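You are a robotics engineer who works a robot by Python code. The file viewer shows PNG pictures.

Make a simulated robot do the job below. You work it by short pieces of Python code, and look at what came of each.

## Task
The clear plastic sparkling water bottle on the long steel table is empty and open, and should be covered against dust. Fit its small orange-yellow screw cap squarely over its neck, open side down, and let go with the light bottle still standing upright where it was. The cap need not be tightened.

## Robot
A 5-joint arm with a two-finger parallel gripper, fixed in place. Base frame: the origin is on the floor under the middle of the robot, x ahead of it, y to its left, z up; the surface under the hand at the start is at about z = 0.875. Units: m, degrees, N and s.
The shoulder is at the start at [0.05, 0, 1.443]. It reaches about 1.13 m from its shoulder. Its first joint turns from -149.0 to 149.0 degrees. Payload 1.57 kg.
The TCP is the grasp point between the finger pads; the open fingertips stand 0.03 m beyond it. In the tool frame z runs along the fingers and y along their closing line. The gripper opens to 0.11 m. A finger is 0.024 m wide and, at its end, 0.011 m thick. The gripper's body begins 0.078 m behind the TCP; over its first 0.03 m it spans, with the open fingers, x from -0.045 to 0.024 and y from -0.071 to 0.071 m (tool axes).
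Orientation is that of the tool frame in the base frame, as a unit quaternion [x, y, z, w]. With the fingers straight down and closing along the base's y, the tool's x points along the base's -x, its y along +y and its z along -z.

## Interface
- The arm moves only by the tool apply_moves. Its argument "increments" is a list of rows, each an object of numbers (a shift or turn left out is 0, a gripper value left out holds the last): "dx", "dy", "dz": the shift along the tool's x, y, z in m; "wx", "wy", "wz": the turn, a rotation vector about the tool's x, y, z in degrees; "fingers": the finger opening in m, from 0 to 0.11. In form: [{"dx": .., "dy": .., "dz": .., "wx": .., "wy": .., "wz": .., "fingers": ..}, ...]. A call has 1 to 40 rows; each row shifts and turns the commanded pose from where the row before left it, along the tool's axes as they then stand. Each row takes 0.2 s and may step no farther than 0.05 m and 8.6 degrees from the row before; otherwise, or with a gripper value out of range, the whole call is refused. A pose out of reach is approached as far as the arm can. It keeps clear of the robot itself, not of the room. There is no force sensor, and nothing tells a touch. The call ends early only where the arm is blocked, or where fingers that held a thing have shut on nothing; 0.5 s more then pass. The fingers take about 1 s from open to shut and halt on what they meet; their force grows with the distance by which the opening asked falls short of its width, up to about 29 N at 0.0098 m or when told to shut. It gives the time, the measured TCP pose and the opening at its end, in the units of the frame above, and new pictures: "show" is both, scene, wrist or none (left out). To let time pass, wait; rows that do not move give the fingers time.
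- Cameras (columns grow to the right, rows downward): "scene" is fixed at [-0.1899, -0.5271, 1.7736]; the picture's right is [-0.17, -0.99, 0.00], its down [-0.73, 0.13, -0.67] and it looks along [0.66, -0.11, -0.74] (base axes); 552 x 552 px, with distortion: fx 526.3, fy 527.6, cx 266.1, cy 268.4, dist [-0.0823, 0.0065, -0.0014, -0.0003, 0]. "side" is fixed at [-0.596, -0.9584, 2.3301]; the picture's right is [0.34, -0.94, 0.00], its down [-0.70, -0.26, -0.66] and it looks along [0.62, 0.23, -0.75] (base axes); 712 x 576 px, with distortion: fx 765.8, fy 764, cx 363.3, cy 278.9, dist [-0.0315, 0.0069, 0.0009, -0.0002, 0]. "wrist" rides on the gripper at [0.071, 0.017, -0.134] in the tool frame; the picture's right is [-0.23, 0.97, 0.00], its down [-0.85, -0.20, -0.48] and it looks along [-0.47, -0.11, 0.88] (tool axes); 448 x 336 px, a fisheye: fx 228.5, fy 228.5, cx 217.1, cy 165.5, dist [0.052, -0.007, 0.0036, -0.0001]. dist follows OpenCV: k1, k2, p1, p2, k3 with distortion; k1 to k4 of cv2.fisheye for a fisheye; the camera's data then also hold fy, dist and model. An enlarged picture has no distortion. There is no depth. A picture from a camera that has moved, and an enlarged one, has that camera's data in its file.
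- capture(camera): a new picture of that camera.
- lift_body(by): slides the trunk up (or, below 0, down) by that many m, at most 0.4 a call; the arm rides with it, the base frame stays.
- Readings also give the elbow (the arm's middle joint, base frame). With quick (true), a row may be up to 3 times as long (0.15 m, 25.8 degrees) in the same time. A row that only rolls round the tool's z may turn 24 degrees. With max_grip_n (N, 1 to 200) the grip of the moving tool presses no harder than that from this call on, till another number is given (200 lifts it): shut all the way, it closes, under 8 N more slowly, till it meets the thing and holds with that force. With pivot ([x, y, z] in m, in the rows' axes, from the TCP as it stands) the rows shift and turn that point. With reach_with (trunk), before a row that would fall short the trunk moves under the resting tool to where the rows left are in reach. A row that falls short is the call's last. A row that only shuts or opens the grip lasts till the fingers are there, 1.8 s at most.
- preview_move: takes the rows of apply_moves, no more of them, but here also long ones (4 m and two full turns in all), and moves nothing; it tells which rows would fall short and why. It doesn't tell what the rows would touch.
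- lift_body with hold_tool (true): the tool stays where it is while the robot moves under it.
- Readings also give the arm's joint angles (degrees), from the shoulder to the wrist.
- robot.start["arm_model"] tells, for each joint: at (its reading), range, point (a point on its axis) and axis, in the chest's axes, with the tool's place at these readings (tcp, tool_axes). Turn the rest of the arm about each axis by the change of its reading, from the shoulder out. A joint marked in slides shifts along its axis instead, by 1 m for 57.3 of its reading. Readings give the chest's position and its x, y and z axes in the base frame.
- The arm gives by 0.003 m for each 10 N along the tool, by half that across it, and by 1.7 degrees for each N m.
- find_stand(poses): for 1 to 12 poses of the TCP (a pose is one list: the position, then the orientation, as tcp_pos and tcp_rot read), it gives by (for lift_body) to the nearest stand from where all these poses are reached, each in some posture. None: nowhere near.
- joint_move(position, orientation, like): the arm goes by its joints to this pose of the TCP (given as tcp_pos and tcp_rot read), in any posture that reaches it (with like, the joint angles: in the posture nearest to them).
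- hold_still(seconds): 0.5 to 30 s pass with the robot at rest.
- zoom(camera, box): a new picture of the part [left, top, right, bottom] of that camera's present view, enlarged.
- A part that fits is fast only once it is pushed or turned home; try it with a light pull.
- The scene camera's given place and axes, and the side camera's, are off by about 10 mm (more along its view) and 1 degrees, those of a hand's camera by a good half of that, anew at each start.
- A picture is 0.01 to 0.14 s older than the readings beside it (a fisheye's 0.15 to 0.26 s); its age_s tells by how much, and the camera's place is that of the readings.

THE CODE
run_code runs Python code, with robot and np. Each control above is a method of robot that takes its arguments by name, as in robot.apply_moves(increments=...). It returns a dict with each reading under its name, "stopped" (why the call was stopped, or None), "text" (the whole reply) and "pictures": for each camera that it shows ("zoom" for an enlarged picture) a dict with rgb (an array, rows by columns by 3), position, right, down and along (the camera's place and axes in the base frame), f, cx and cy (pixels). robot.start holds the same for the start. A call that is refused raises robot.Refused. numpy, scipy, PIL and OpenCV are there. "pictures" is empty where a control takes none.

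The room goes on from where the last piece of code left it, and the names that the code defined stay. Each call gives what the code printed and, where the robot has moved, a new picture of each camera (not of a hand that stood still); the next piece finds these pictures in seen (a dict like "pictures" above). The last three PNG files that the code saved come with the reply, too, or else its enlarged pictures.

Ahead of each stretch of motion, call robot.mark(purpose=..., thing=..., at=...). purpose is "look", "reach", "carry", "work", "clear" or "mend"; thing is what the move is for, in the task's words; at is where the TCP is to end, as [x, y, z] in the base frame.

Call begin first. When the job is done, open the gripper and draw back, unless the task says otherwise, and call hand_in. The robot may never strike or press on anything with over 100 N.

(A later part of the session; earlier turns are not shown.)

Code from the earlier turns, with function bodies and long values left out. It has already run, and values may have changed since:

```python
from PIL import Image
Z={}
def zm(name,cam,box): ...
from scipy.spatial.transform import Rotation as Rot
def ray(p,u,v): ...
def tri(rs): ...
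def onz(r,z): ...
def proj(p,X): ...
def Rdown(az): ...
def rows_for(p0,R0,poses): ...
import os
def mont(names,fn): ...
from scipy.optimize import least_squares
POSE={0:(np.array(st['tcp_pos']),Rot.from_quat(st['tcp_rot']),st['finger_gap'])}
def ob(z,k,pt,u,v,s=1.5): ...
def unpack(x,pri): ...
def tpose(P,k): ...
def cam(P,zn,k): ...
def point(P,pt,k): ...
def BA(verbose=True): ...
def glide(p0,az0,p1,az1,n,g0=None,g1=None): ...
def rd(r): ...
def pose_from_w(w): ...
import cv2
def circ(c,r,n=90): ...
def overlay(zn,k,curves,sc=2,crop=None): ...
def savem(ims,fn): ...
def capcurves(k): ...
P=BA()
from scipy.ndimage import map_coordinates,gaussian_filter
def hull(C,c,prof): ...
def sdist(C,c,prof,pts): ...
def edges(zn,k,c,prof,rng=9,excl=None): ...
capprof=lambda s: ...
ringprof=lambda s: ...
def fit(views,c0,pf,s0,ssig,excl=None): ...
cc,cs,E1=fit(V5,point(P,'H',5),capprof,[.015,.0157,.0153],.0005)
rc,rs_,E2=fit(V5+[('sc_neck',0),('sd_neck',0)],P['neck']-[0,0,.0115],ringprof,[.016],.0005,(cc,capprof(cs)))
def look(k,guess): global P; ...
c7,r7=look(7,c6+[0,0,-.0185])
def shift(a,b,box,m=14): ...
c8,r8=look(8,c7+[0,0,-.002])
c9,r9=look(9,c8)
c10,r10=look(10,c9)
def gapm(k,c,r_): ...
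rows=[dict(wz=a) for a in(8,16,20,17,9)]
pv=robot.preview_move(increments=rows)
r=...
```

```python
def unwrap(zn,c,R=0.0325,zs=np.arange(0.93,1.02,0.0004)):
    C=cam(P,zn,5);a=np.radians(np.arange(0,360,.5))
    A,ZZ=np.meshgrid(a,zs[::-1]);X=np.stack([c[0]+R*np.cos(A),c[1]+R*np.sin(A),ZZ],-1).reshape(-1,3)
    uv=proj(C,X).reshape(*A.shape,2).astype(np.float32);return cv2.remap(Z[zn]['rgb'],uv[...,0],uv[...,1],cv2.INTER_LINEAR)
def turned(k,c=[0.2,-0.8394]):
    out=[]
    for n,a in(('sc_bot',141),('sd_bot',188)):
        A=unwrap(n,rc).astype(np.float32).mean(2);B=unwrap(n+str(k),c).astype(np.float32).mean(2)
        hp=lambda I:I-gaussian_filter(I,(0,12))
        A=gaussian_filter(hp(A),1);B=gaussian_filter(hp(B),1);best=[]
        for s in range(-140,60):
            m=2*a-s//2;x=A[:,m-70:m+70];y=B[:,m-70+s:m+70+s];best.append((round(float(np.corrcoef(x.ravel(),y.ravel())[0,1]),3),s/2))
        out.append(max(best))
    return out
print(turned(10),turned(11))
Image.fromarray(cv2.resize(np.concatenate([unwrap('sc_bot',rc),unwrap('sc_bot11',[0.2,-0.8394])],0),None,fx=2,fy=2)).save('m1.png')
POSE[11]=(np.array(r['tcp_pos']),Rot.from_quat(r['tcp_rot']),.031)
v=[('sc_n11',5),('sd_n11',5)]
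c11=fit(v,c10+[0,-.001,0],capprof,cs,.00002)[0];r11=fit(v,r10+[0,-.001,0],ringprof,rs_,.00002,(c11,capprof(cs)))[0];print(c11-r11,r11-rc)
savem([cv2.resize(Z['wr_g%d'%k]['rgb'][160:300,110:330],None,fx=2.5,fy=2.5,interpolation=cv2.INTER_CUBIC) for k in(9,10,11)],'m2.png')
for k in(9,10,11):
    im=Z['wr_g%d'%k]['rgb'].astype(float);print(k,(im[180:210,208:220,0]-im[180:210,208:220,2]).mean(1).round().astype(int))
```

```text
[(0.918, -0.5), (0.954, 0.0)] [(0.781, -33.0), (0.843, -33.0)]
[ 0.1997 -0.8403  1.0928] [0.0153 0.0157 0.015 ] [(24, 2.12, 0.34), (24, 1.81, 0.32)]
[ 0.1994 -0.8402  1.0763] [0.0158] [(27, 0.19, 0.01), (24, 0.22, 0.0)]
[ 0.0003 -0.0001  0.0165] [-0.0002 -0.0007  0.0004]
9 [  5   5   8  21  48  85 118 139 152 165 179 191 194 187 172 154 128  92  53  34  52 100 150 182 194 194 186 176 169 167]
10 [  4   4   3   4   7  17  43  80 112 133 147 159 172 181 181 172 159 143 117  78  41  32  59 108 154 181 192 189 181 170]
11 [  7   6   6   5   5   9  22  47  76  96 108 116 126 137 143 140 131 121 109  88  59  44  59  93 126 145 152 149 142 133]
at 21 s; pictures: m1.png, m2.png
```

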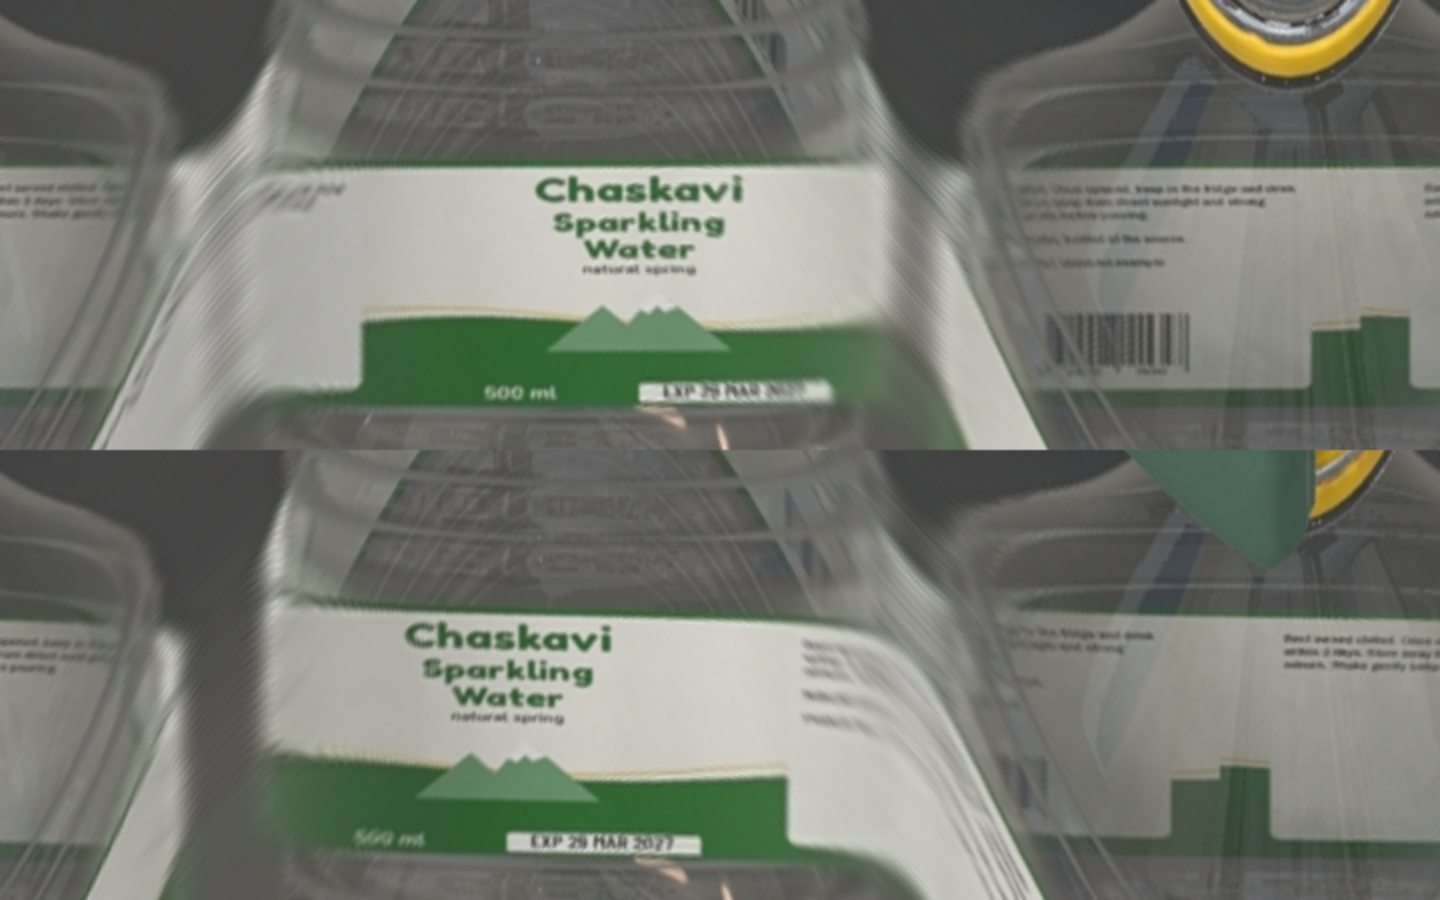

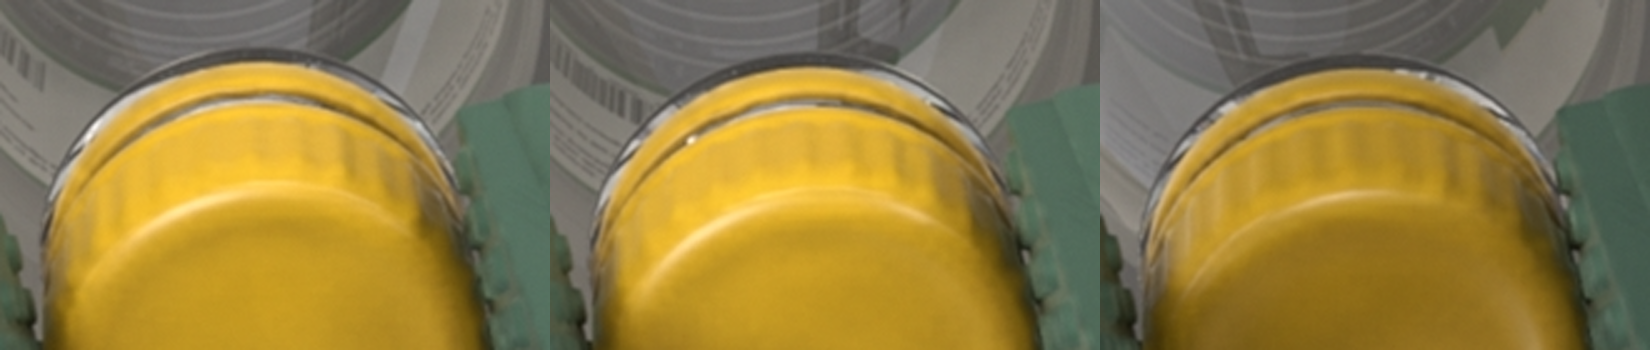

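```python
def look2(k):
    ns=['sc_bot%d'%k,'sd_bot%d'%k,'sc_n%d'%k,'sd_n%d'%k,'wr_g%d'%k]
    zm(ns[0],'scene',[355,328,460,433]);zm(ns[1],'side',[385,385,485,485])
    zm(ns[2],'scene',[398,320,448,370]);zm(ns[3],'side',[418,375,464,421]);zm(ns[4],'wrist',[185,85,285,185])
    for n in ns:os.remove(n+'.png')
    mont(ns[2:],'m1.png');mont(ns[:2],'m2.png');print('turned',turned(k))
    im=Z[ns[4]]['rgb'].astype(float);print(k,(im[180:210,208:220,0]-im[180:210,208:220,2]).mean(1).round().astype(int))
robot.mark(purpose='mend',thing='sparkling water bottle',at=[0.1998,-0.8395,1.1135])
r=robot.lift_body(by=0.0015);rd(r)
r=robot.apply_moves(increments=[dict(wz=-a) for a in(4,8,9,8,4)]);rd(r)
look2(12)
```

```text
{'stopped': None, 'time_s': 21.5, 'tcp_pos': [0.2009, -0.8384, 1.1132], 'tcp_rot': [0.777, 0.63, 0.0, -0.002], 'finger_gap': 0.031, 'joint angles': [79.8, 0.0, 0.0, 19.1, -0.1, -90.2, 22.2], 'trunk travel left (down, up)': [-0.846, 0.124], 'chest position': [-0.0011, 0.0002, 1.3502]}
{'stopped': None, 'time_s': 23.0, 'tcp_pos': [0.2012, -0.8388, 1.1132], 'tcp_rot': [0.566, 0.824, 0.0, -0.001], 'finger_gap': 0.031, 'joint angles': [79.8, 0.0, 0.0, 19.1, -0.1, -90.2, -10.8], 'trunk travel left (down, up)': [-0.846, 0.124], 'chest position': [-0.0011, 0.0002, 1.3502]}
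sc_bot12 (552, 552, 3) 2669.3 -452.6 -301.3 5.07 times; it has an f, cx and cy of it
sd_bot12 (577, 712, 3) 4391.1 -56.1 -609.8 5.73 times; it has an f, cx and cy of it
sc_n12 (552, 552, 3) 5623.1 -1419.0 -550.7 10.68 times; it has an f, cx and cy of i
sd_n12 (577, 712, 3) 9559.4 -614.8 -1203.1 12.48 times; it has an f, cx and cy of i
wr_g12 (448, 448, 3) 968.0 141.7 362.8 4.24 times; it has an f, cx and cy of it
turned [(0.28, 1.0), (0.535, 1.5)]
12 [  8   9   8   6   5   9  24  53  86 109 122 133 144 157 162 156 141 123 104  78  51  42  64 105 141 162 169 166 158 148]
at 23 s; pictures: scene, wrist, side, m1.png, m2.png
```

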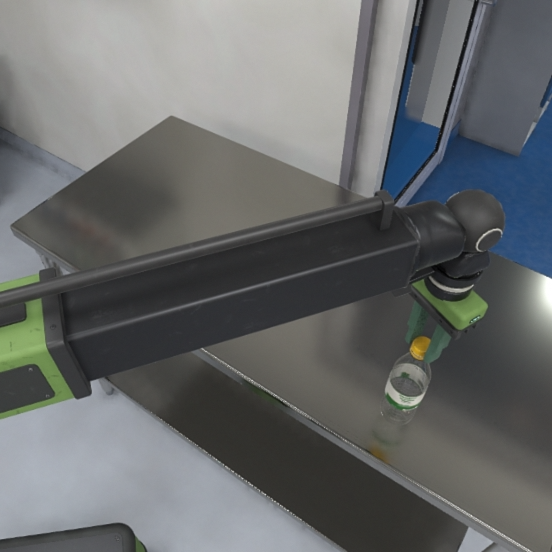

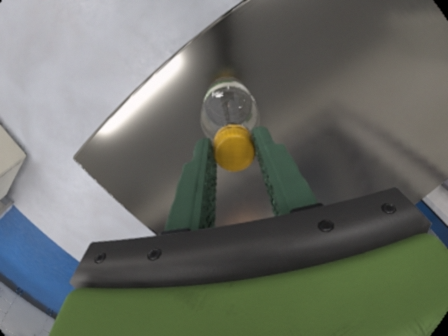

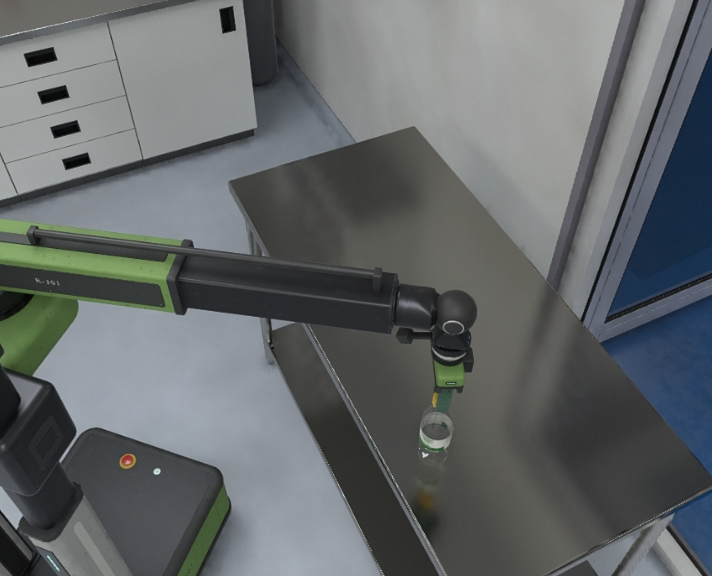

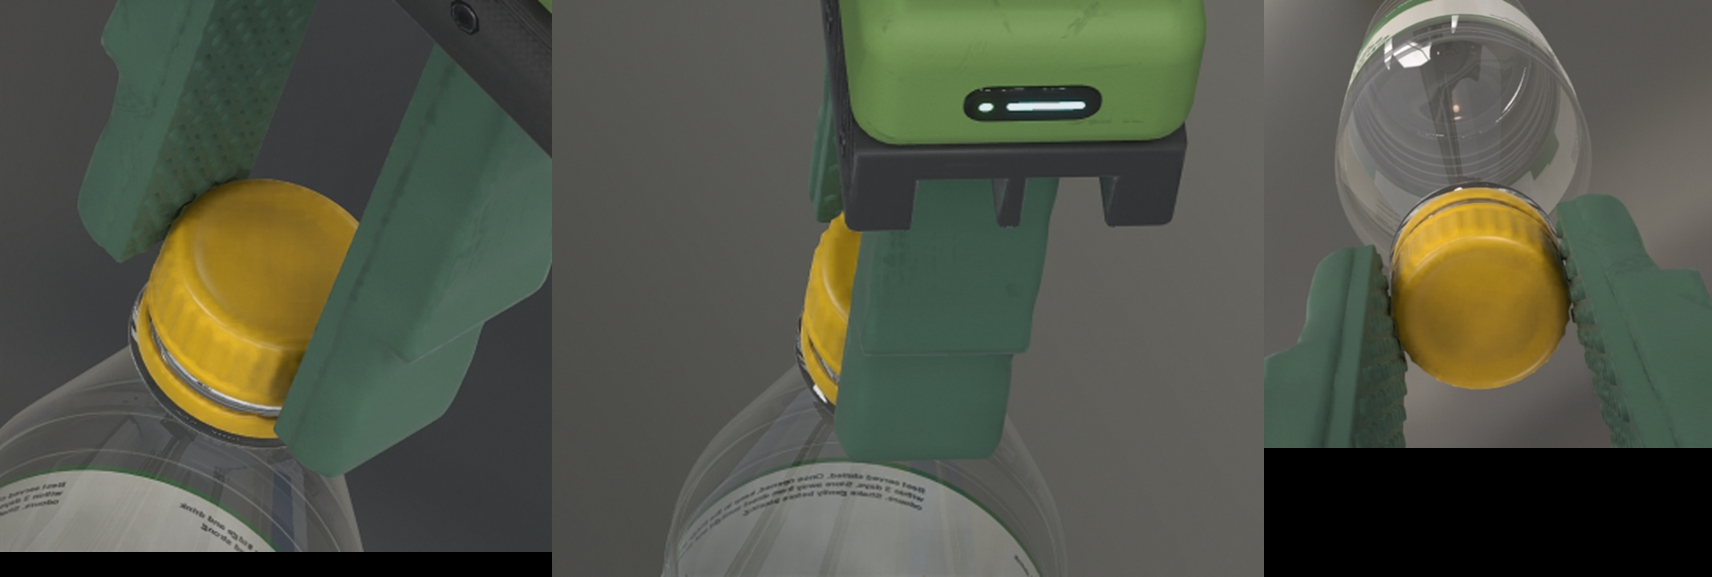

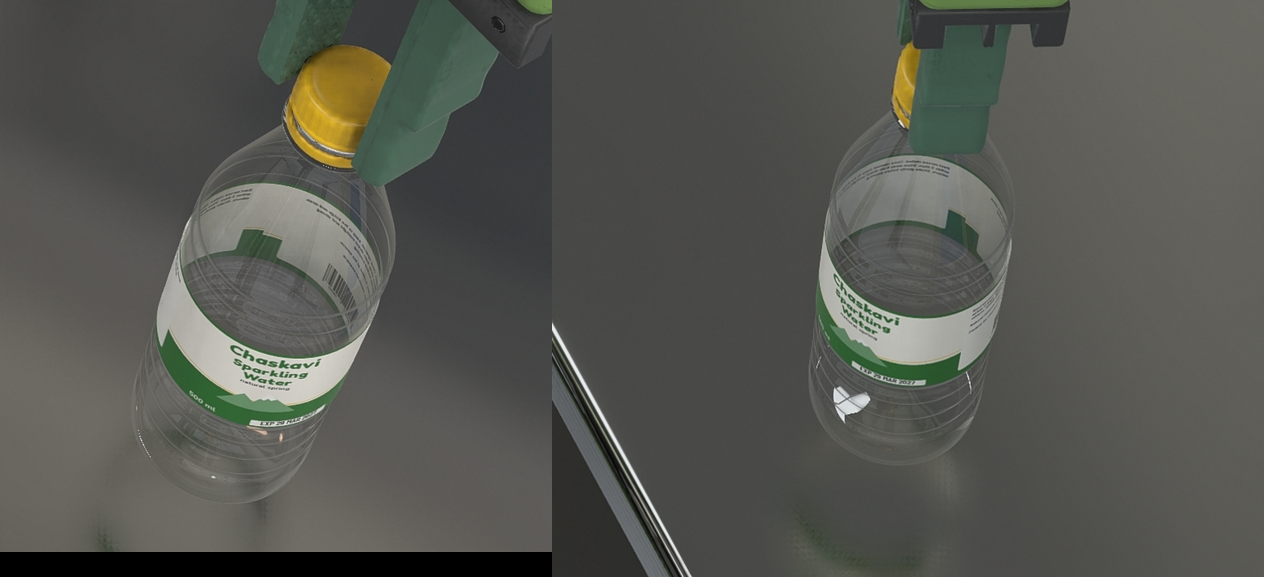

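```python
def moved(k):
    res=[]
    for bs,X in((([200,340,330,430],[270,270,420,390]),np.array([0.17,-0.83,0.965])),(([205,180,330,262],[300,150,440,245]),np.array([0.23,-0.85,0.965]))):
        s=np.r_[shift('sc_bot','sc_bot%d'%k,bs[0])[:2],shift('sd_bot','sd_bot%d'%k,bs[1])[:2]]
        f=lambda d:np.r_[(proj(cam(P,'sc_bot',5),X+d*1e-3)-proj(cam(P,'sc_bot',5),X))[0],(proj(cam(P,'sd_bot',5),X+d*1e-3)-proj(cam(P,'sd_bot',5),X))[0]]-s
        res.append(least_squares(f,np.zeros(3)).x.round(2))
    return res
for k in(7,9,10,12):print(k,moved(k))
```

```text
7 [array([ 0.58, -0.75,  0.27]), array([ 0.56, -0.72,  0.51])]
9 [array([ 0.54,  0.11, -0.22]), array([ 0.48,  0.08, -0.05])]
10 [array([ 0.64,  0.05, -0.18]), array([ 0.49, -0.05, -0.01])]
12 [array([ 0.75, -0.81,  0.66]), array([ 0.48, -1.4 ,  0.84])]
at 23 s; pictures: none, as the robot has not moved
```

```python
robot.mark(purpose='mend',thing='sparkling water bottle',at=[0.2003,-0.8392,1.1125])
r=robot.lift_body(by=-0.0008);rd(r)
robot.mark(purpose='clear',thing='orange-yellow screw cap',at=[0.2003,-0.8392,1.2125])
r=robot.apply_moves(increments=[dict(fingers=0.07)]);rd(r)
look2(13);print(moved(13))
```

```text
{'stopped': None, 'time_s': 23.4, 'tcp_pos': [0.2012, -0.8388, 1.1132], 'tcp_rot': [0.566, 0.824, 0.0, -0.001], 'finger_gap': 0.031, 'joint angles': [79.8, 0.0, 0.0, 19.1, -0.1, -90.2, -10.8], 'trunk travel left (down, up)': [-0.845, 0.125], 'chest position': [-0.001, 0.0002, 1.3502]}
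{'stopped': None, 'time_s': 24.4, 'tcp_pos': [0.2012, -0.8405, 1.1133], 'tcp_rot': [0.566, 0.824, 0.0, -0.001], 'finger_gap': 0.0697, 'joint angles': [79.8, 0.0, 0.0, 19.2, 0.0, -90.2, -10.8], 'trunk travel left (down, up)': [-0.845, 0.125], 'chest position': [-0.0011, 0.0003, 1.3502]}
sc_bot13 (552, 552, 3) 2669.3 -452.6 -301.3 5.07 times; it has an f, cx and cy of it
sd_bot13 (577, 712, 3) 4391.1 -56.1 -609.8 5.73 times; it has an f, cx and cy of it
sc_n13 (552, 552, 3) 5623.1 -1419.0 -550.7 10.68 times; it has an f, cx and cy of i
sd_n13 (577, 712, 3) 9559.4 -614.8 -1203.1 12.48 times; it has an f, cx and cy of i
wr_g13 (448, 448, 3) 968.0 141.7 362.8 4.24 times; it has an f, cx and cy of it
turned [(0.3, 0.0), (0.564, 1.5)]
13 [  7  13  31  61  94 119 135 148 162 174 175 162 142 123 101  74  53  59  95 139 169 184 186 179 169 162 158 158 160 161]
[array([ 1.15, -0.75, -0.16]), array([ 0.69, -1.21,  0.35])]
at 24 s; pictures: scene, wrist, side, m1.png, m2.png
```

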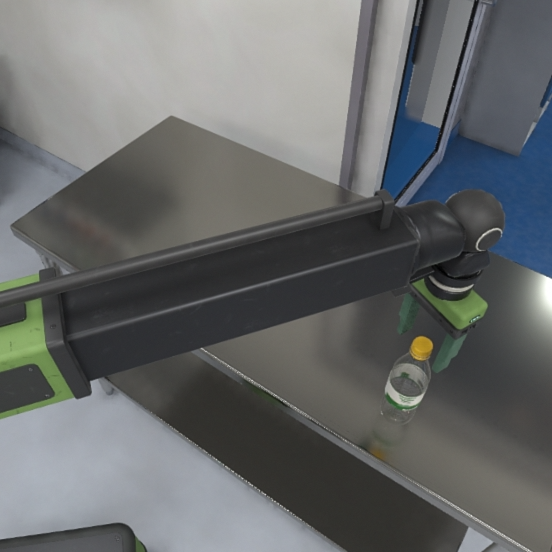

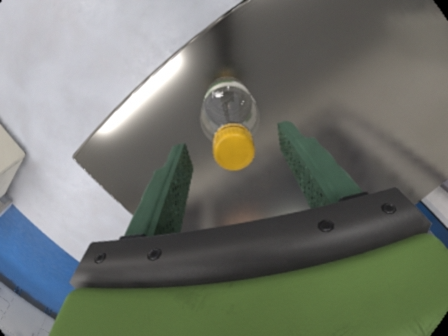

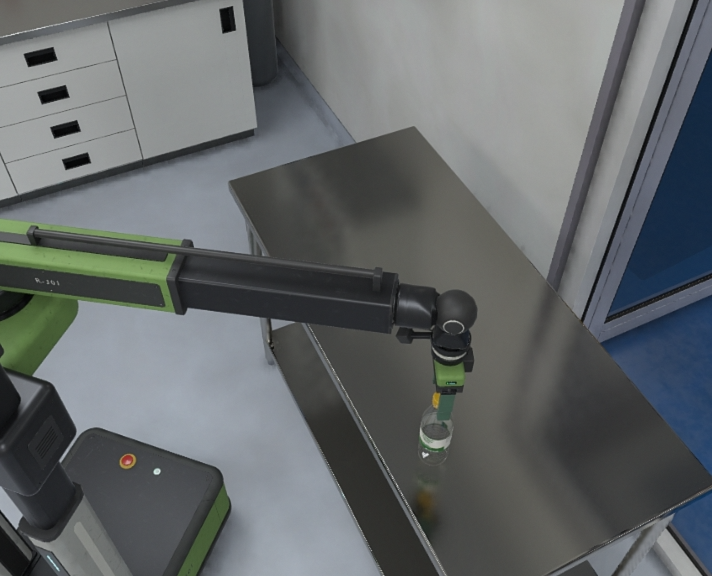

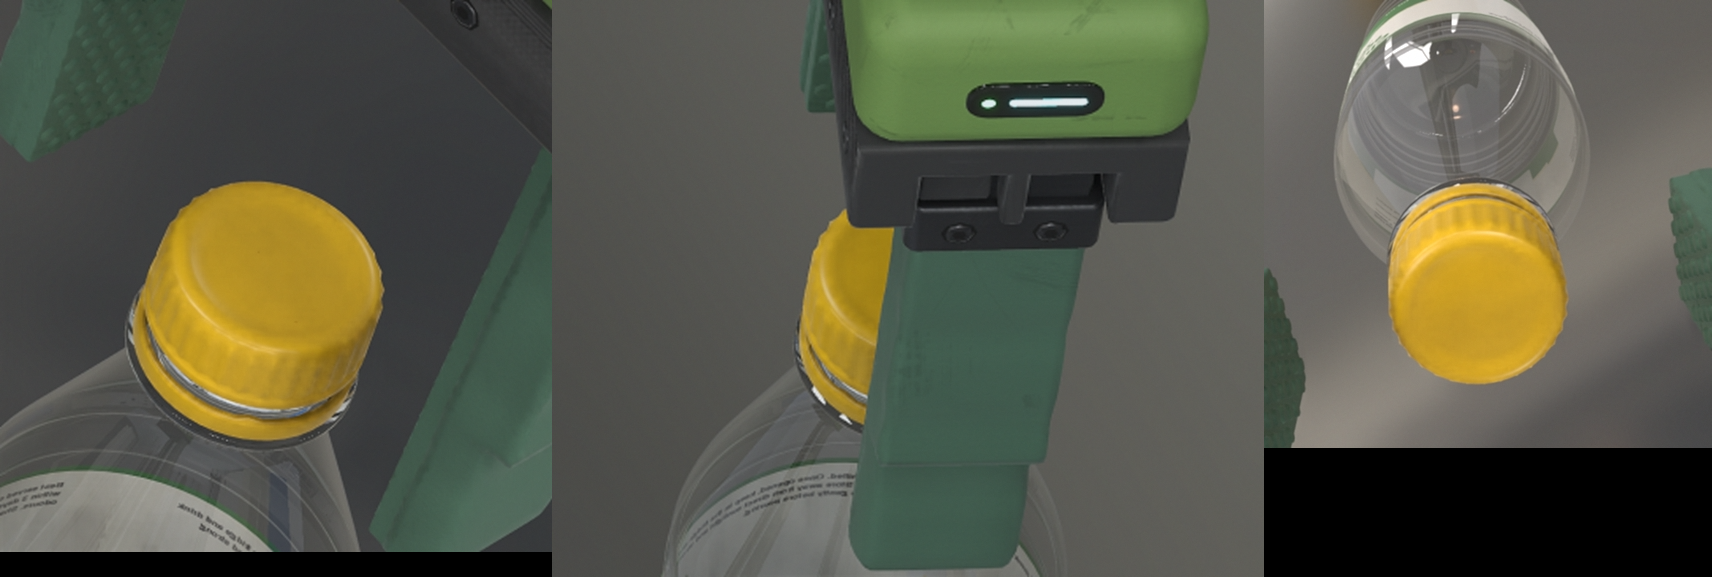

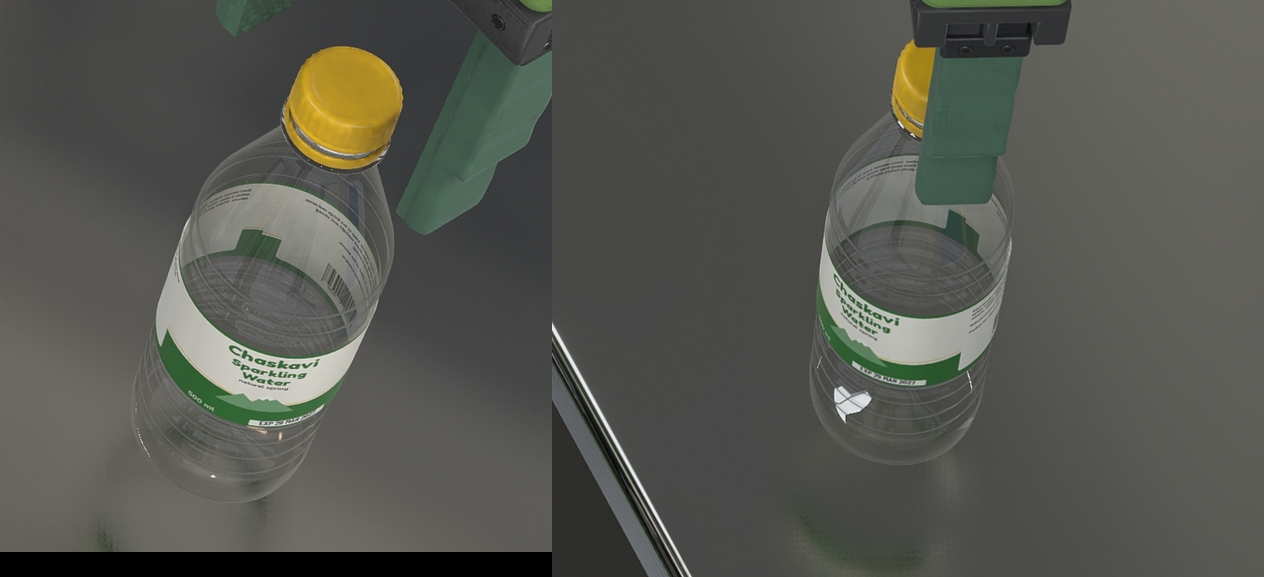

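```python
robot.mark(purpose='clear',thing='orange-yellow screw cap',at=[0.2008,-0.840,1.223])
r=robot.lift_body(by=0.11);rd(r)
look2(14);print(moved(14))
v=[('sc_n14',5),('sd_n14',5)]
c14=fit(v,c7+[.0005,-.0005,0],capprof,cs,.00002)[0];r14=fit(v,r7+[.0005,-.0005,0],ringprof,rs_,.00002,(c14,capprof(cs)))[0];print(c14-r14,r14-rc)
```

```text
{'stopped': None, 'time_s': 26.2, 'tcp_pos': [0.2005, -0.8393, 1.2231], 'tcp_rot': [0.566, 0.824, 0.0, -0.001], 'finger_gap': 0.0697, 'joint angles': [79.8, 0.0, 0.0, 19.1, 0.0, -90.2, -10.8], 'trunk travel left (down, up)': [-0.955, 0.015], 'chest position': [-0.0007, -0.0005, 1.4601]}
sc_bot14 (552, 552, 3) 2669.3 -452.6 -301.3 5.07 times; it has an f, cx and cy of it
sd_bot14 (577, 712, 3) 4391.1 -56.1 -609.8 5.73 times; it has an f, cx and cy of it
sc_n14 (552, 552, 3) 5623.1 -1419.0 -550.7 10.68 times; it has an f, cx and cy of i
sd_n14 (577, 712, 3) 9559.4 -614.8 -1203.1 12.48 times; it has an f, cx and cy of i
wr_g14 (448, 448, 3) 968.0 141.7 362.8 4.24 times; it has an f, cx and cy of it
turned [(0.301, 0.0), (0.563, 1.5)]
14 [193 186 177 166 152 131 103  72  45  26  15  10   8   8   8   9   8   8   8   8   9   9   9   9   9   9   9   9   9   9]
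[array([ 1.15, -0.75, -0.16]), array([ 0.97, -1.39, -0.06])]
[ 0.2005 -0.8406  1.0928] [0.0152 0.0157 0.015 ] [(109, 1.27, 0.17), (108, 1.37, -0.09)]
[ 0.2006 -0.8406  1.0757] [0.0157] [(65, 0.28, 0.14), (63, 0.24, -0.25)]
[-0.     -0.0001  0.0171] [ 0.0009 -0.0011 -0.0002]
at 26 s; pictures: scene, wrist, side, m1.png, m2.png
```

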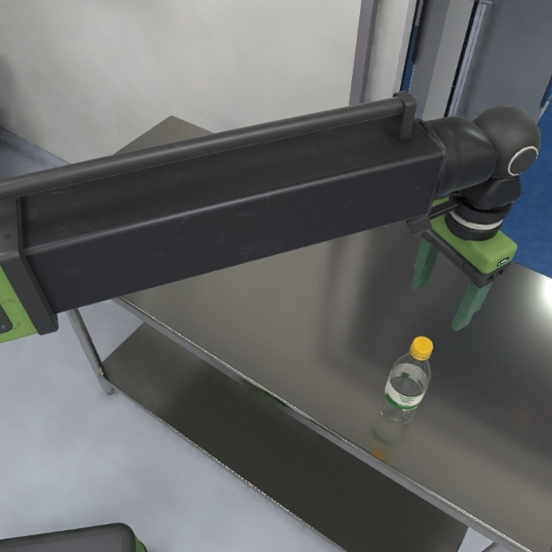

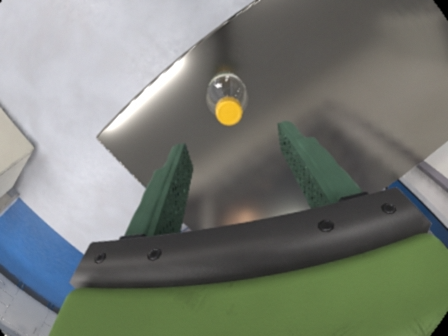

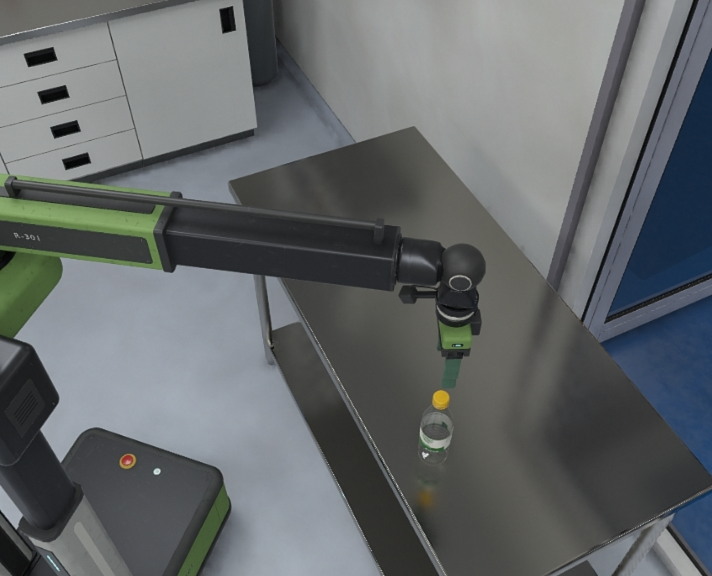

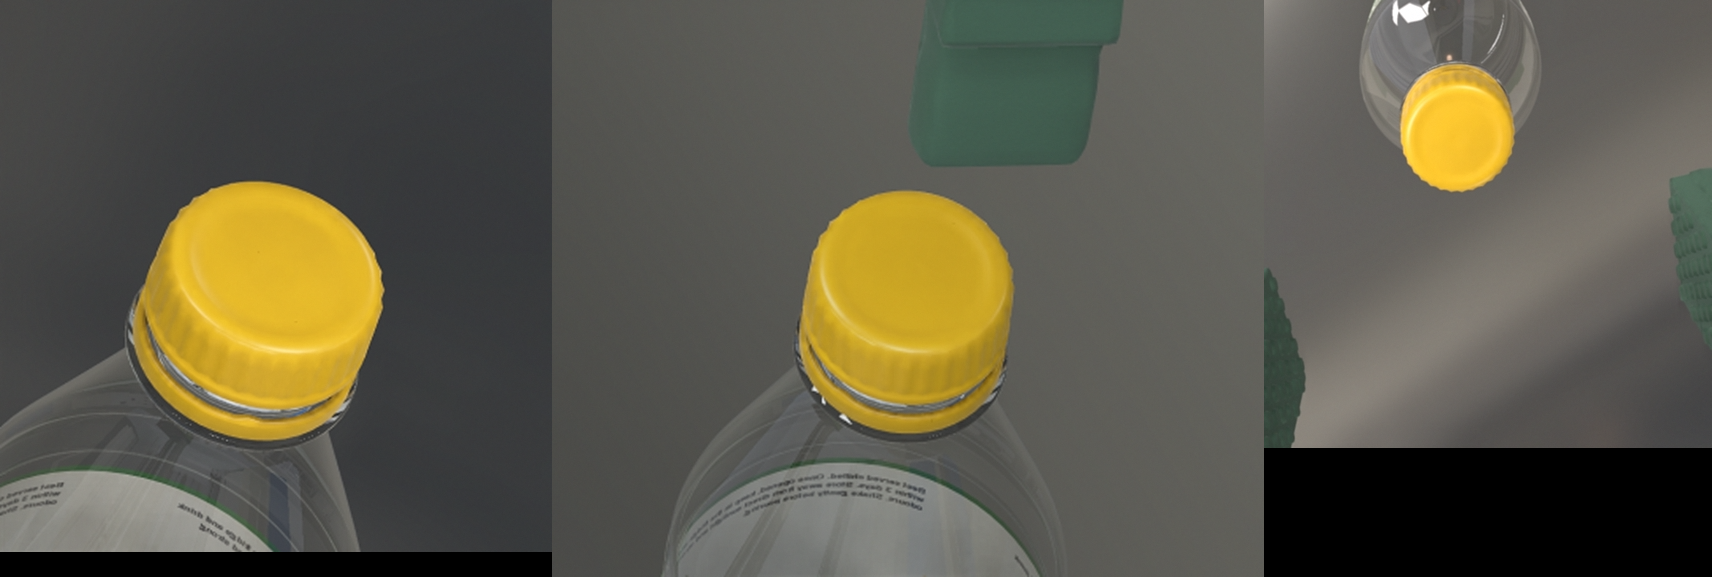

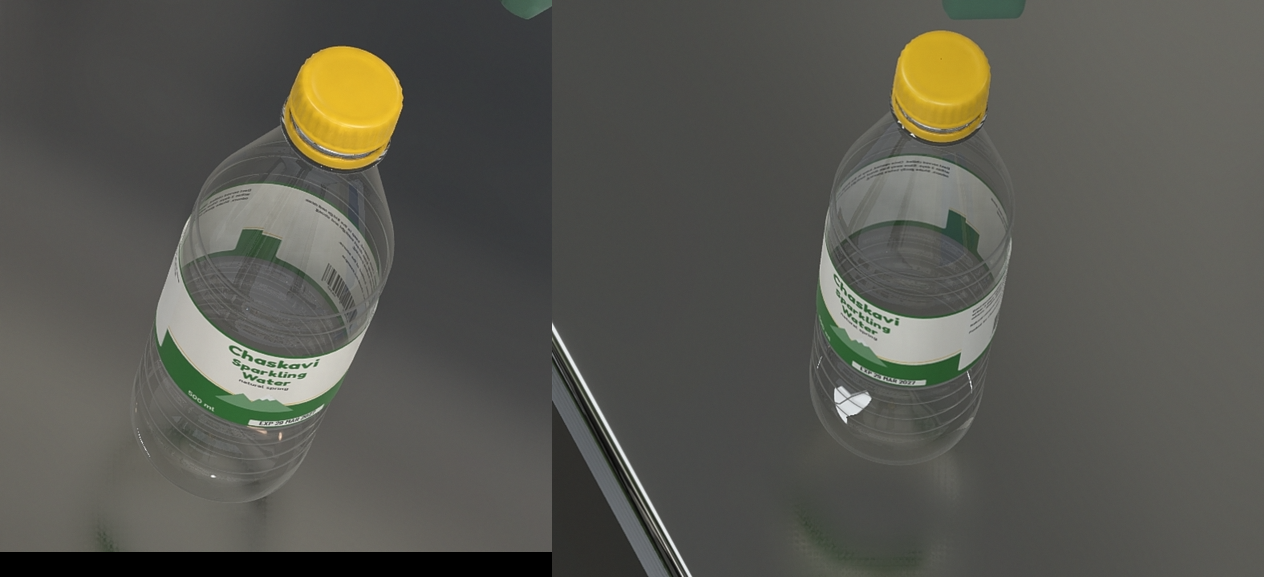

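Request:
hand_in()

```text
Handed in.
```

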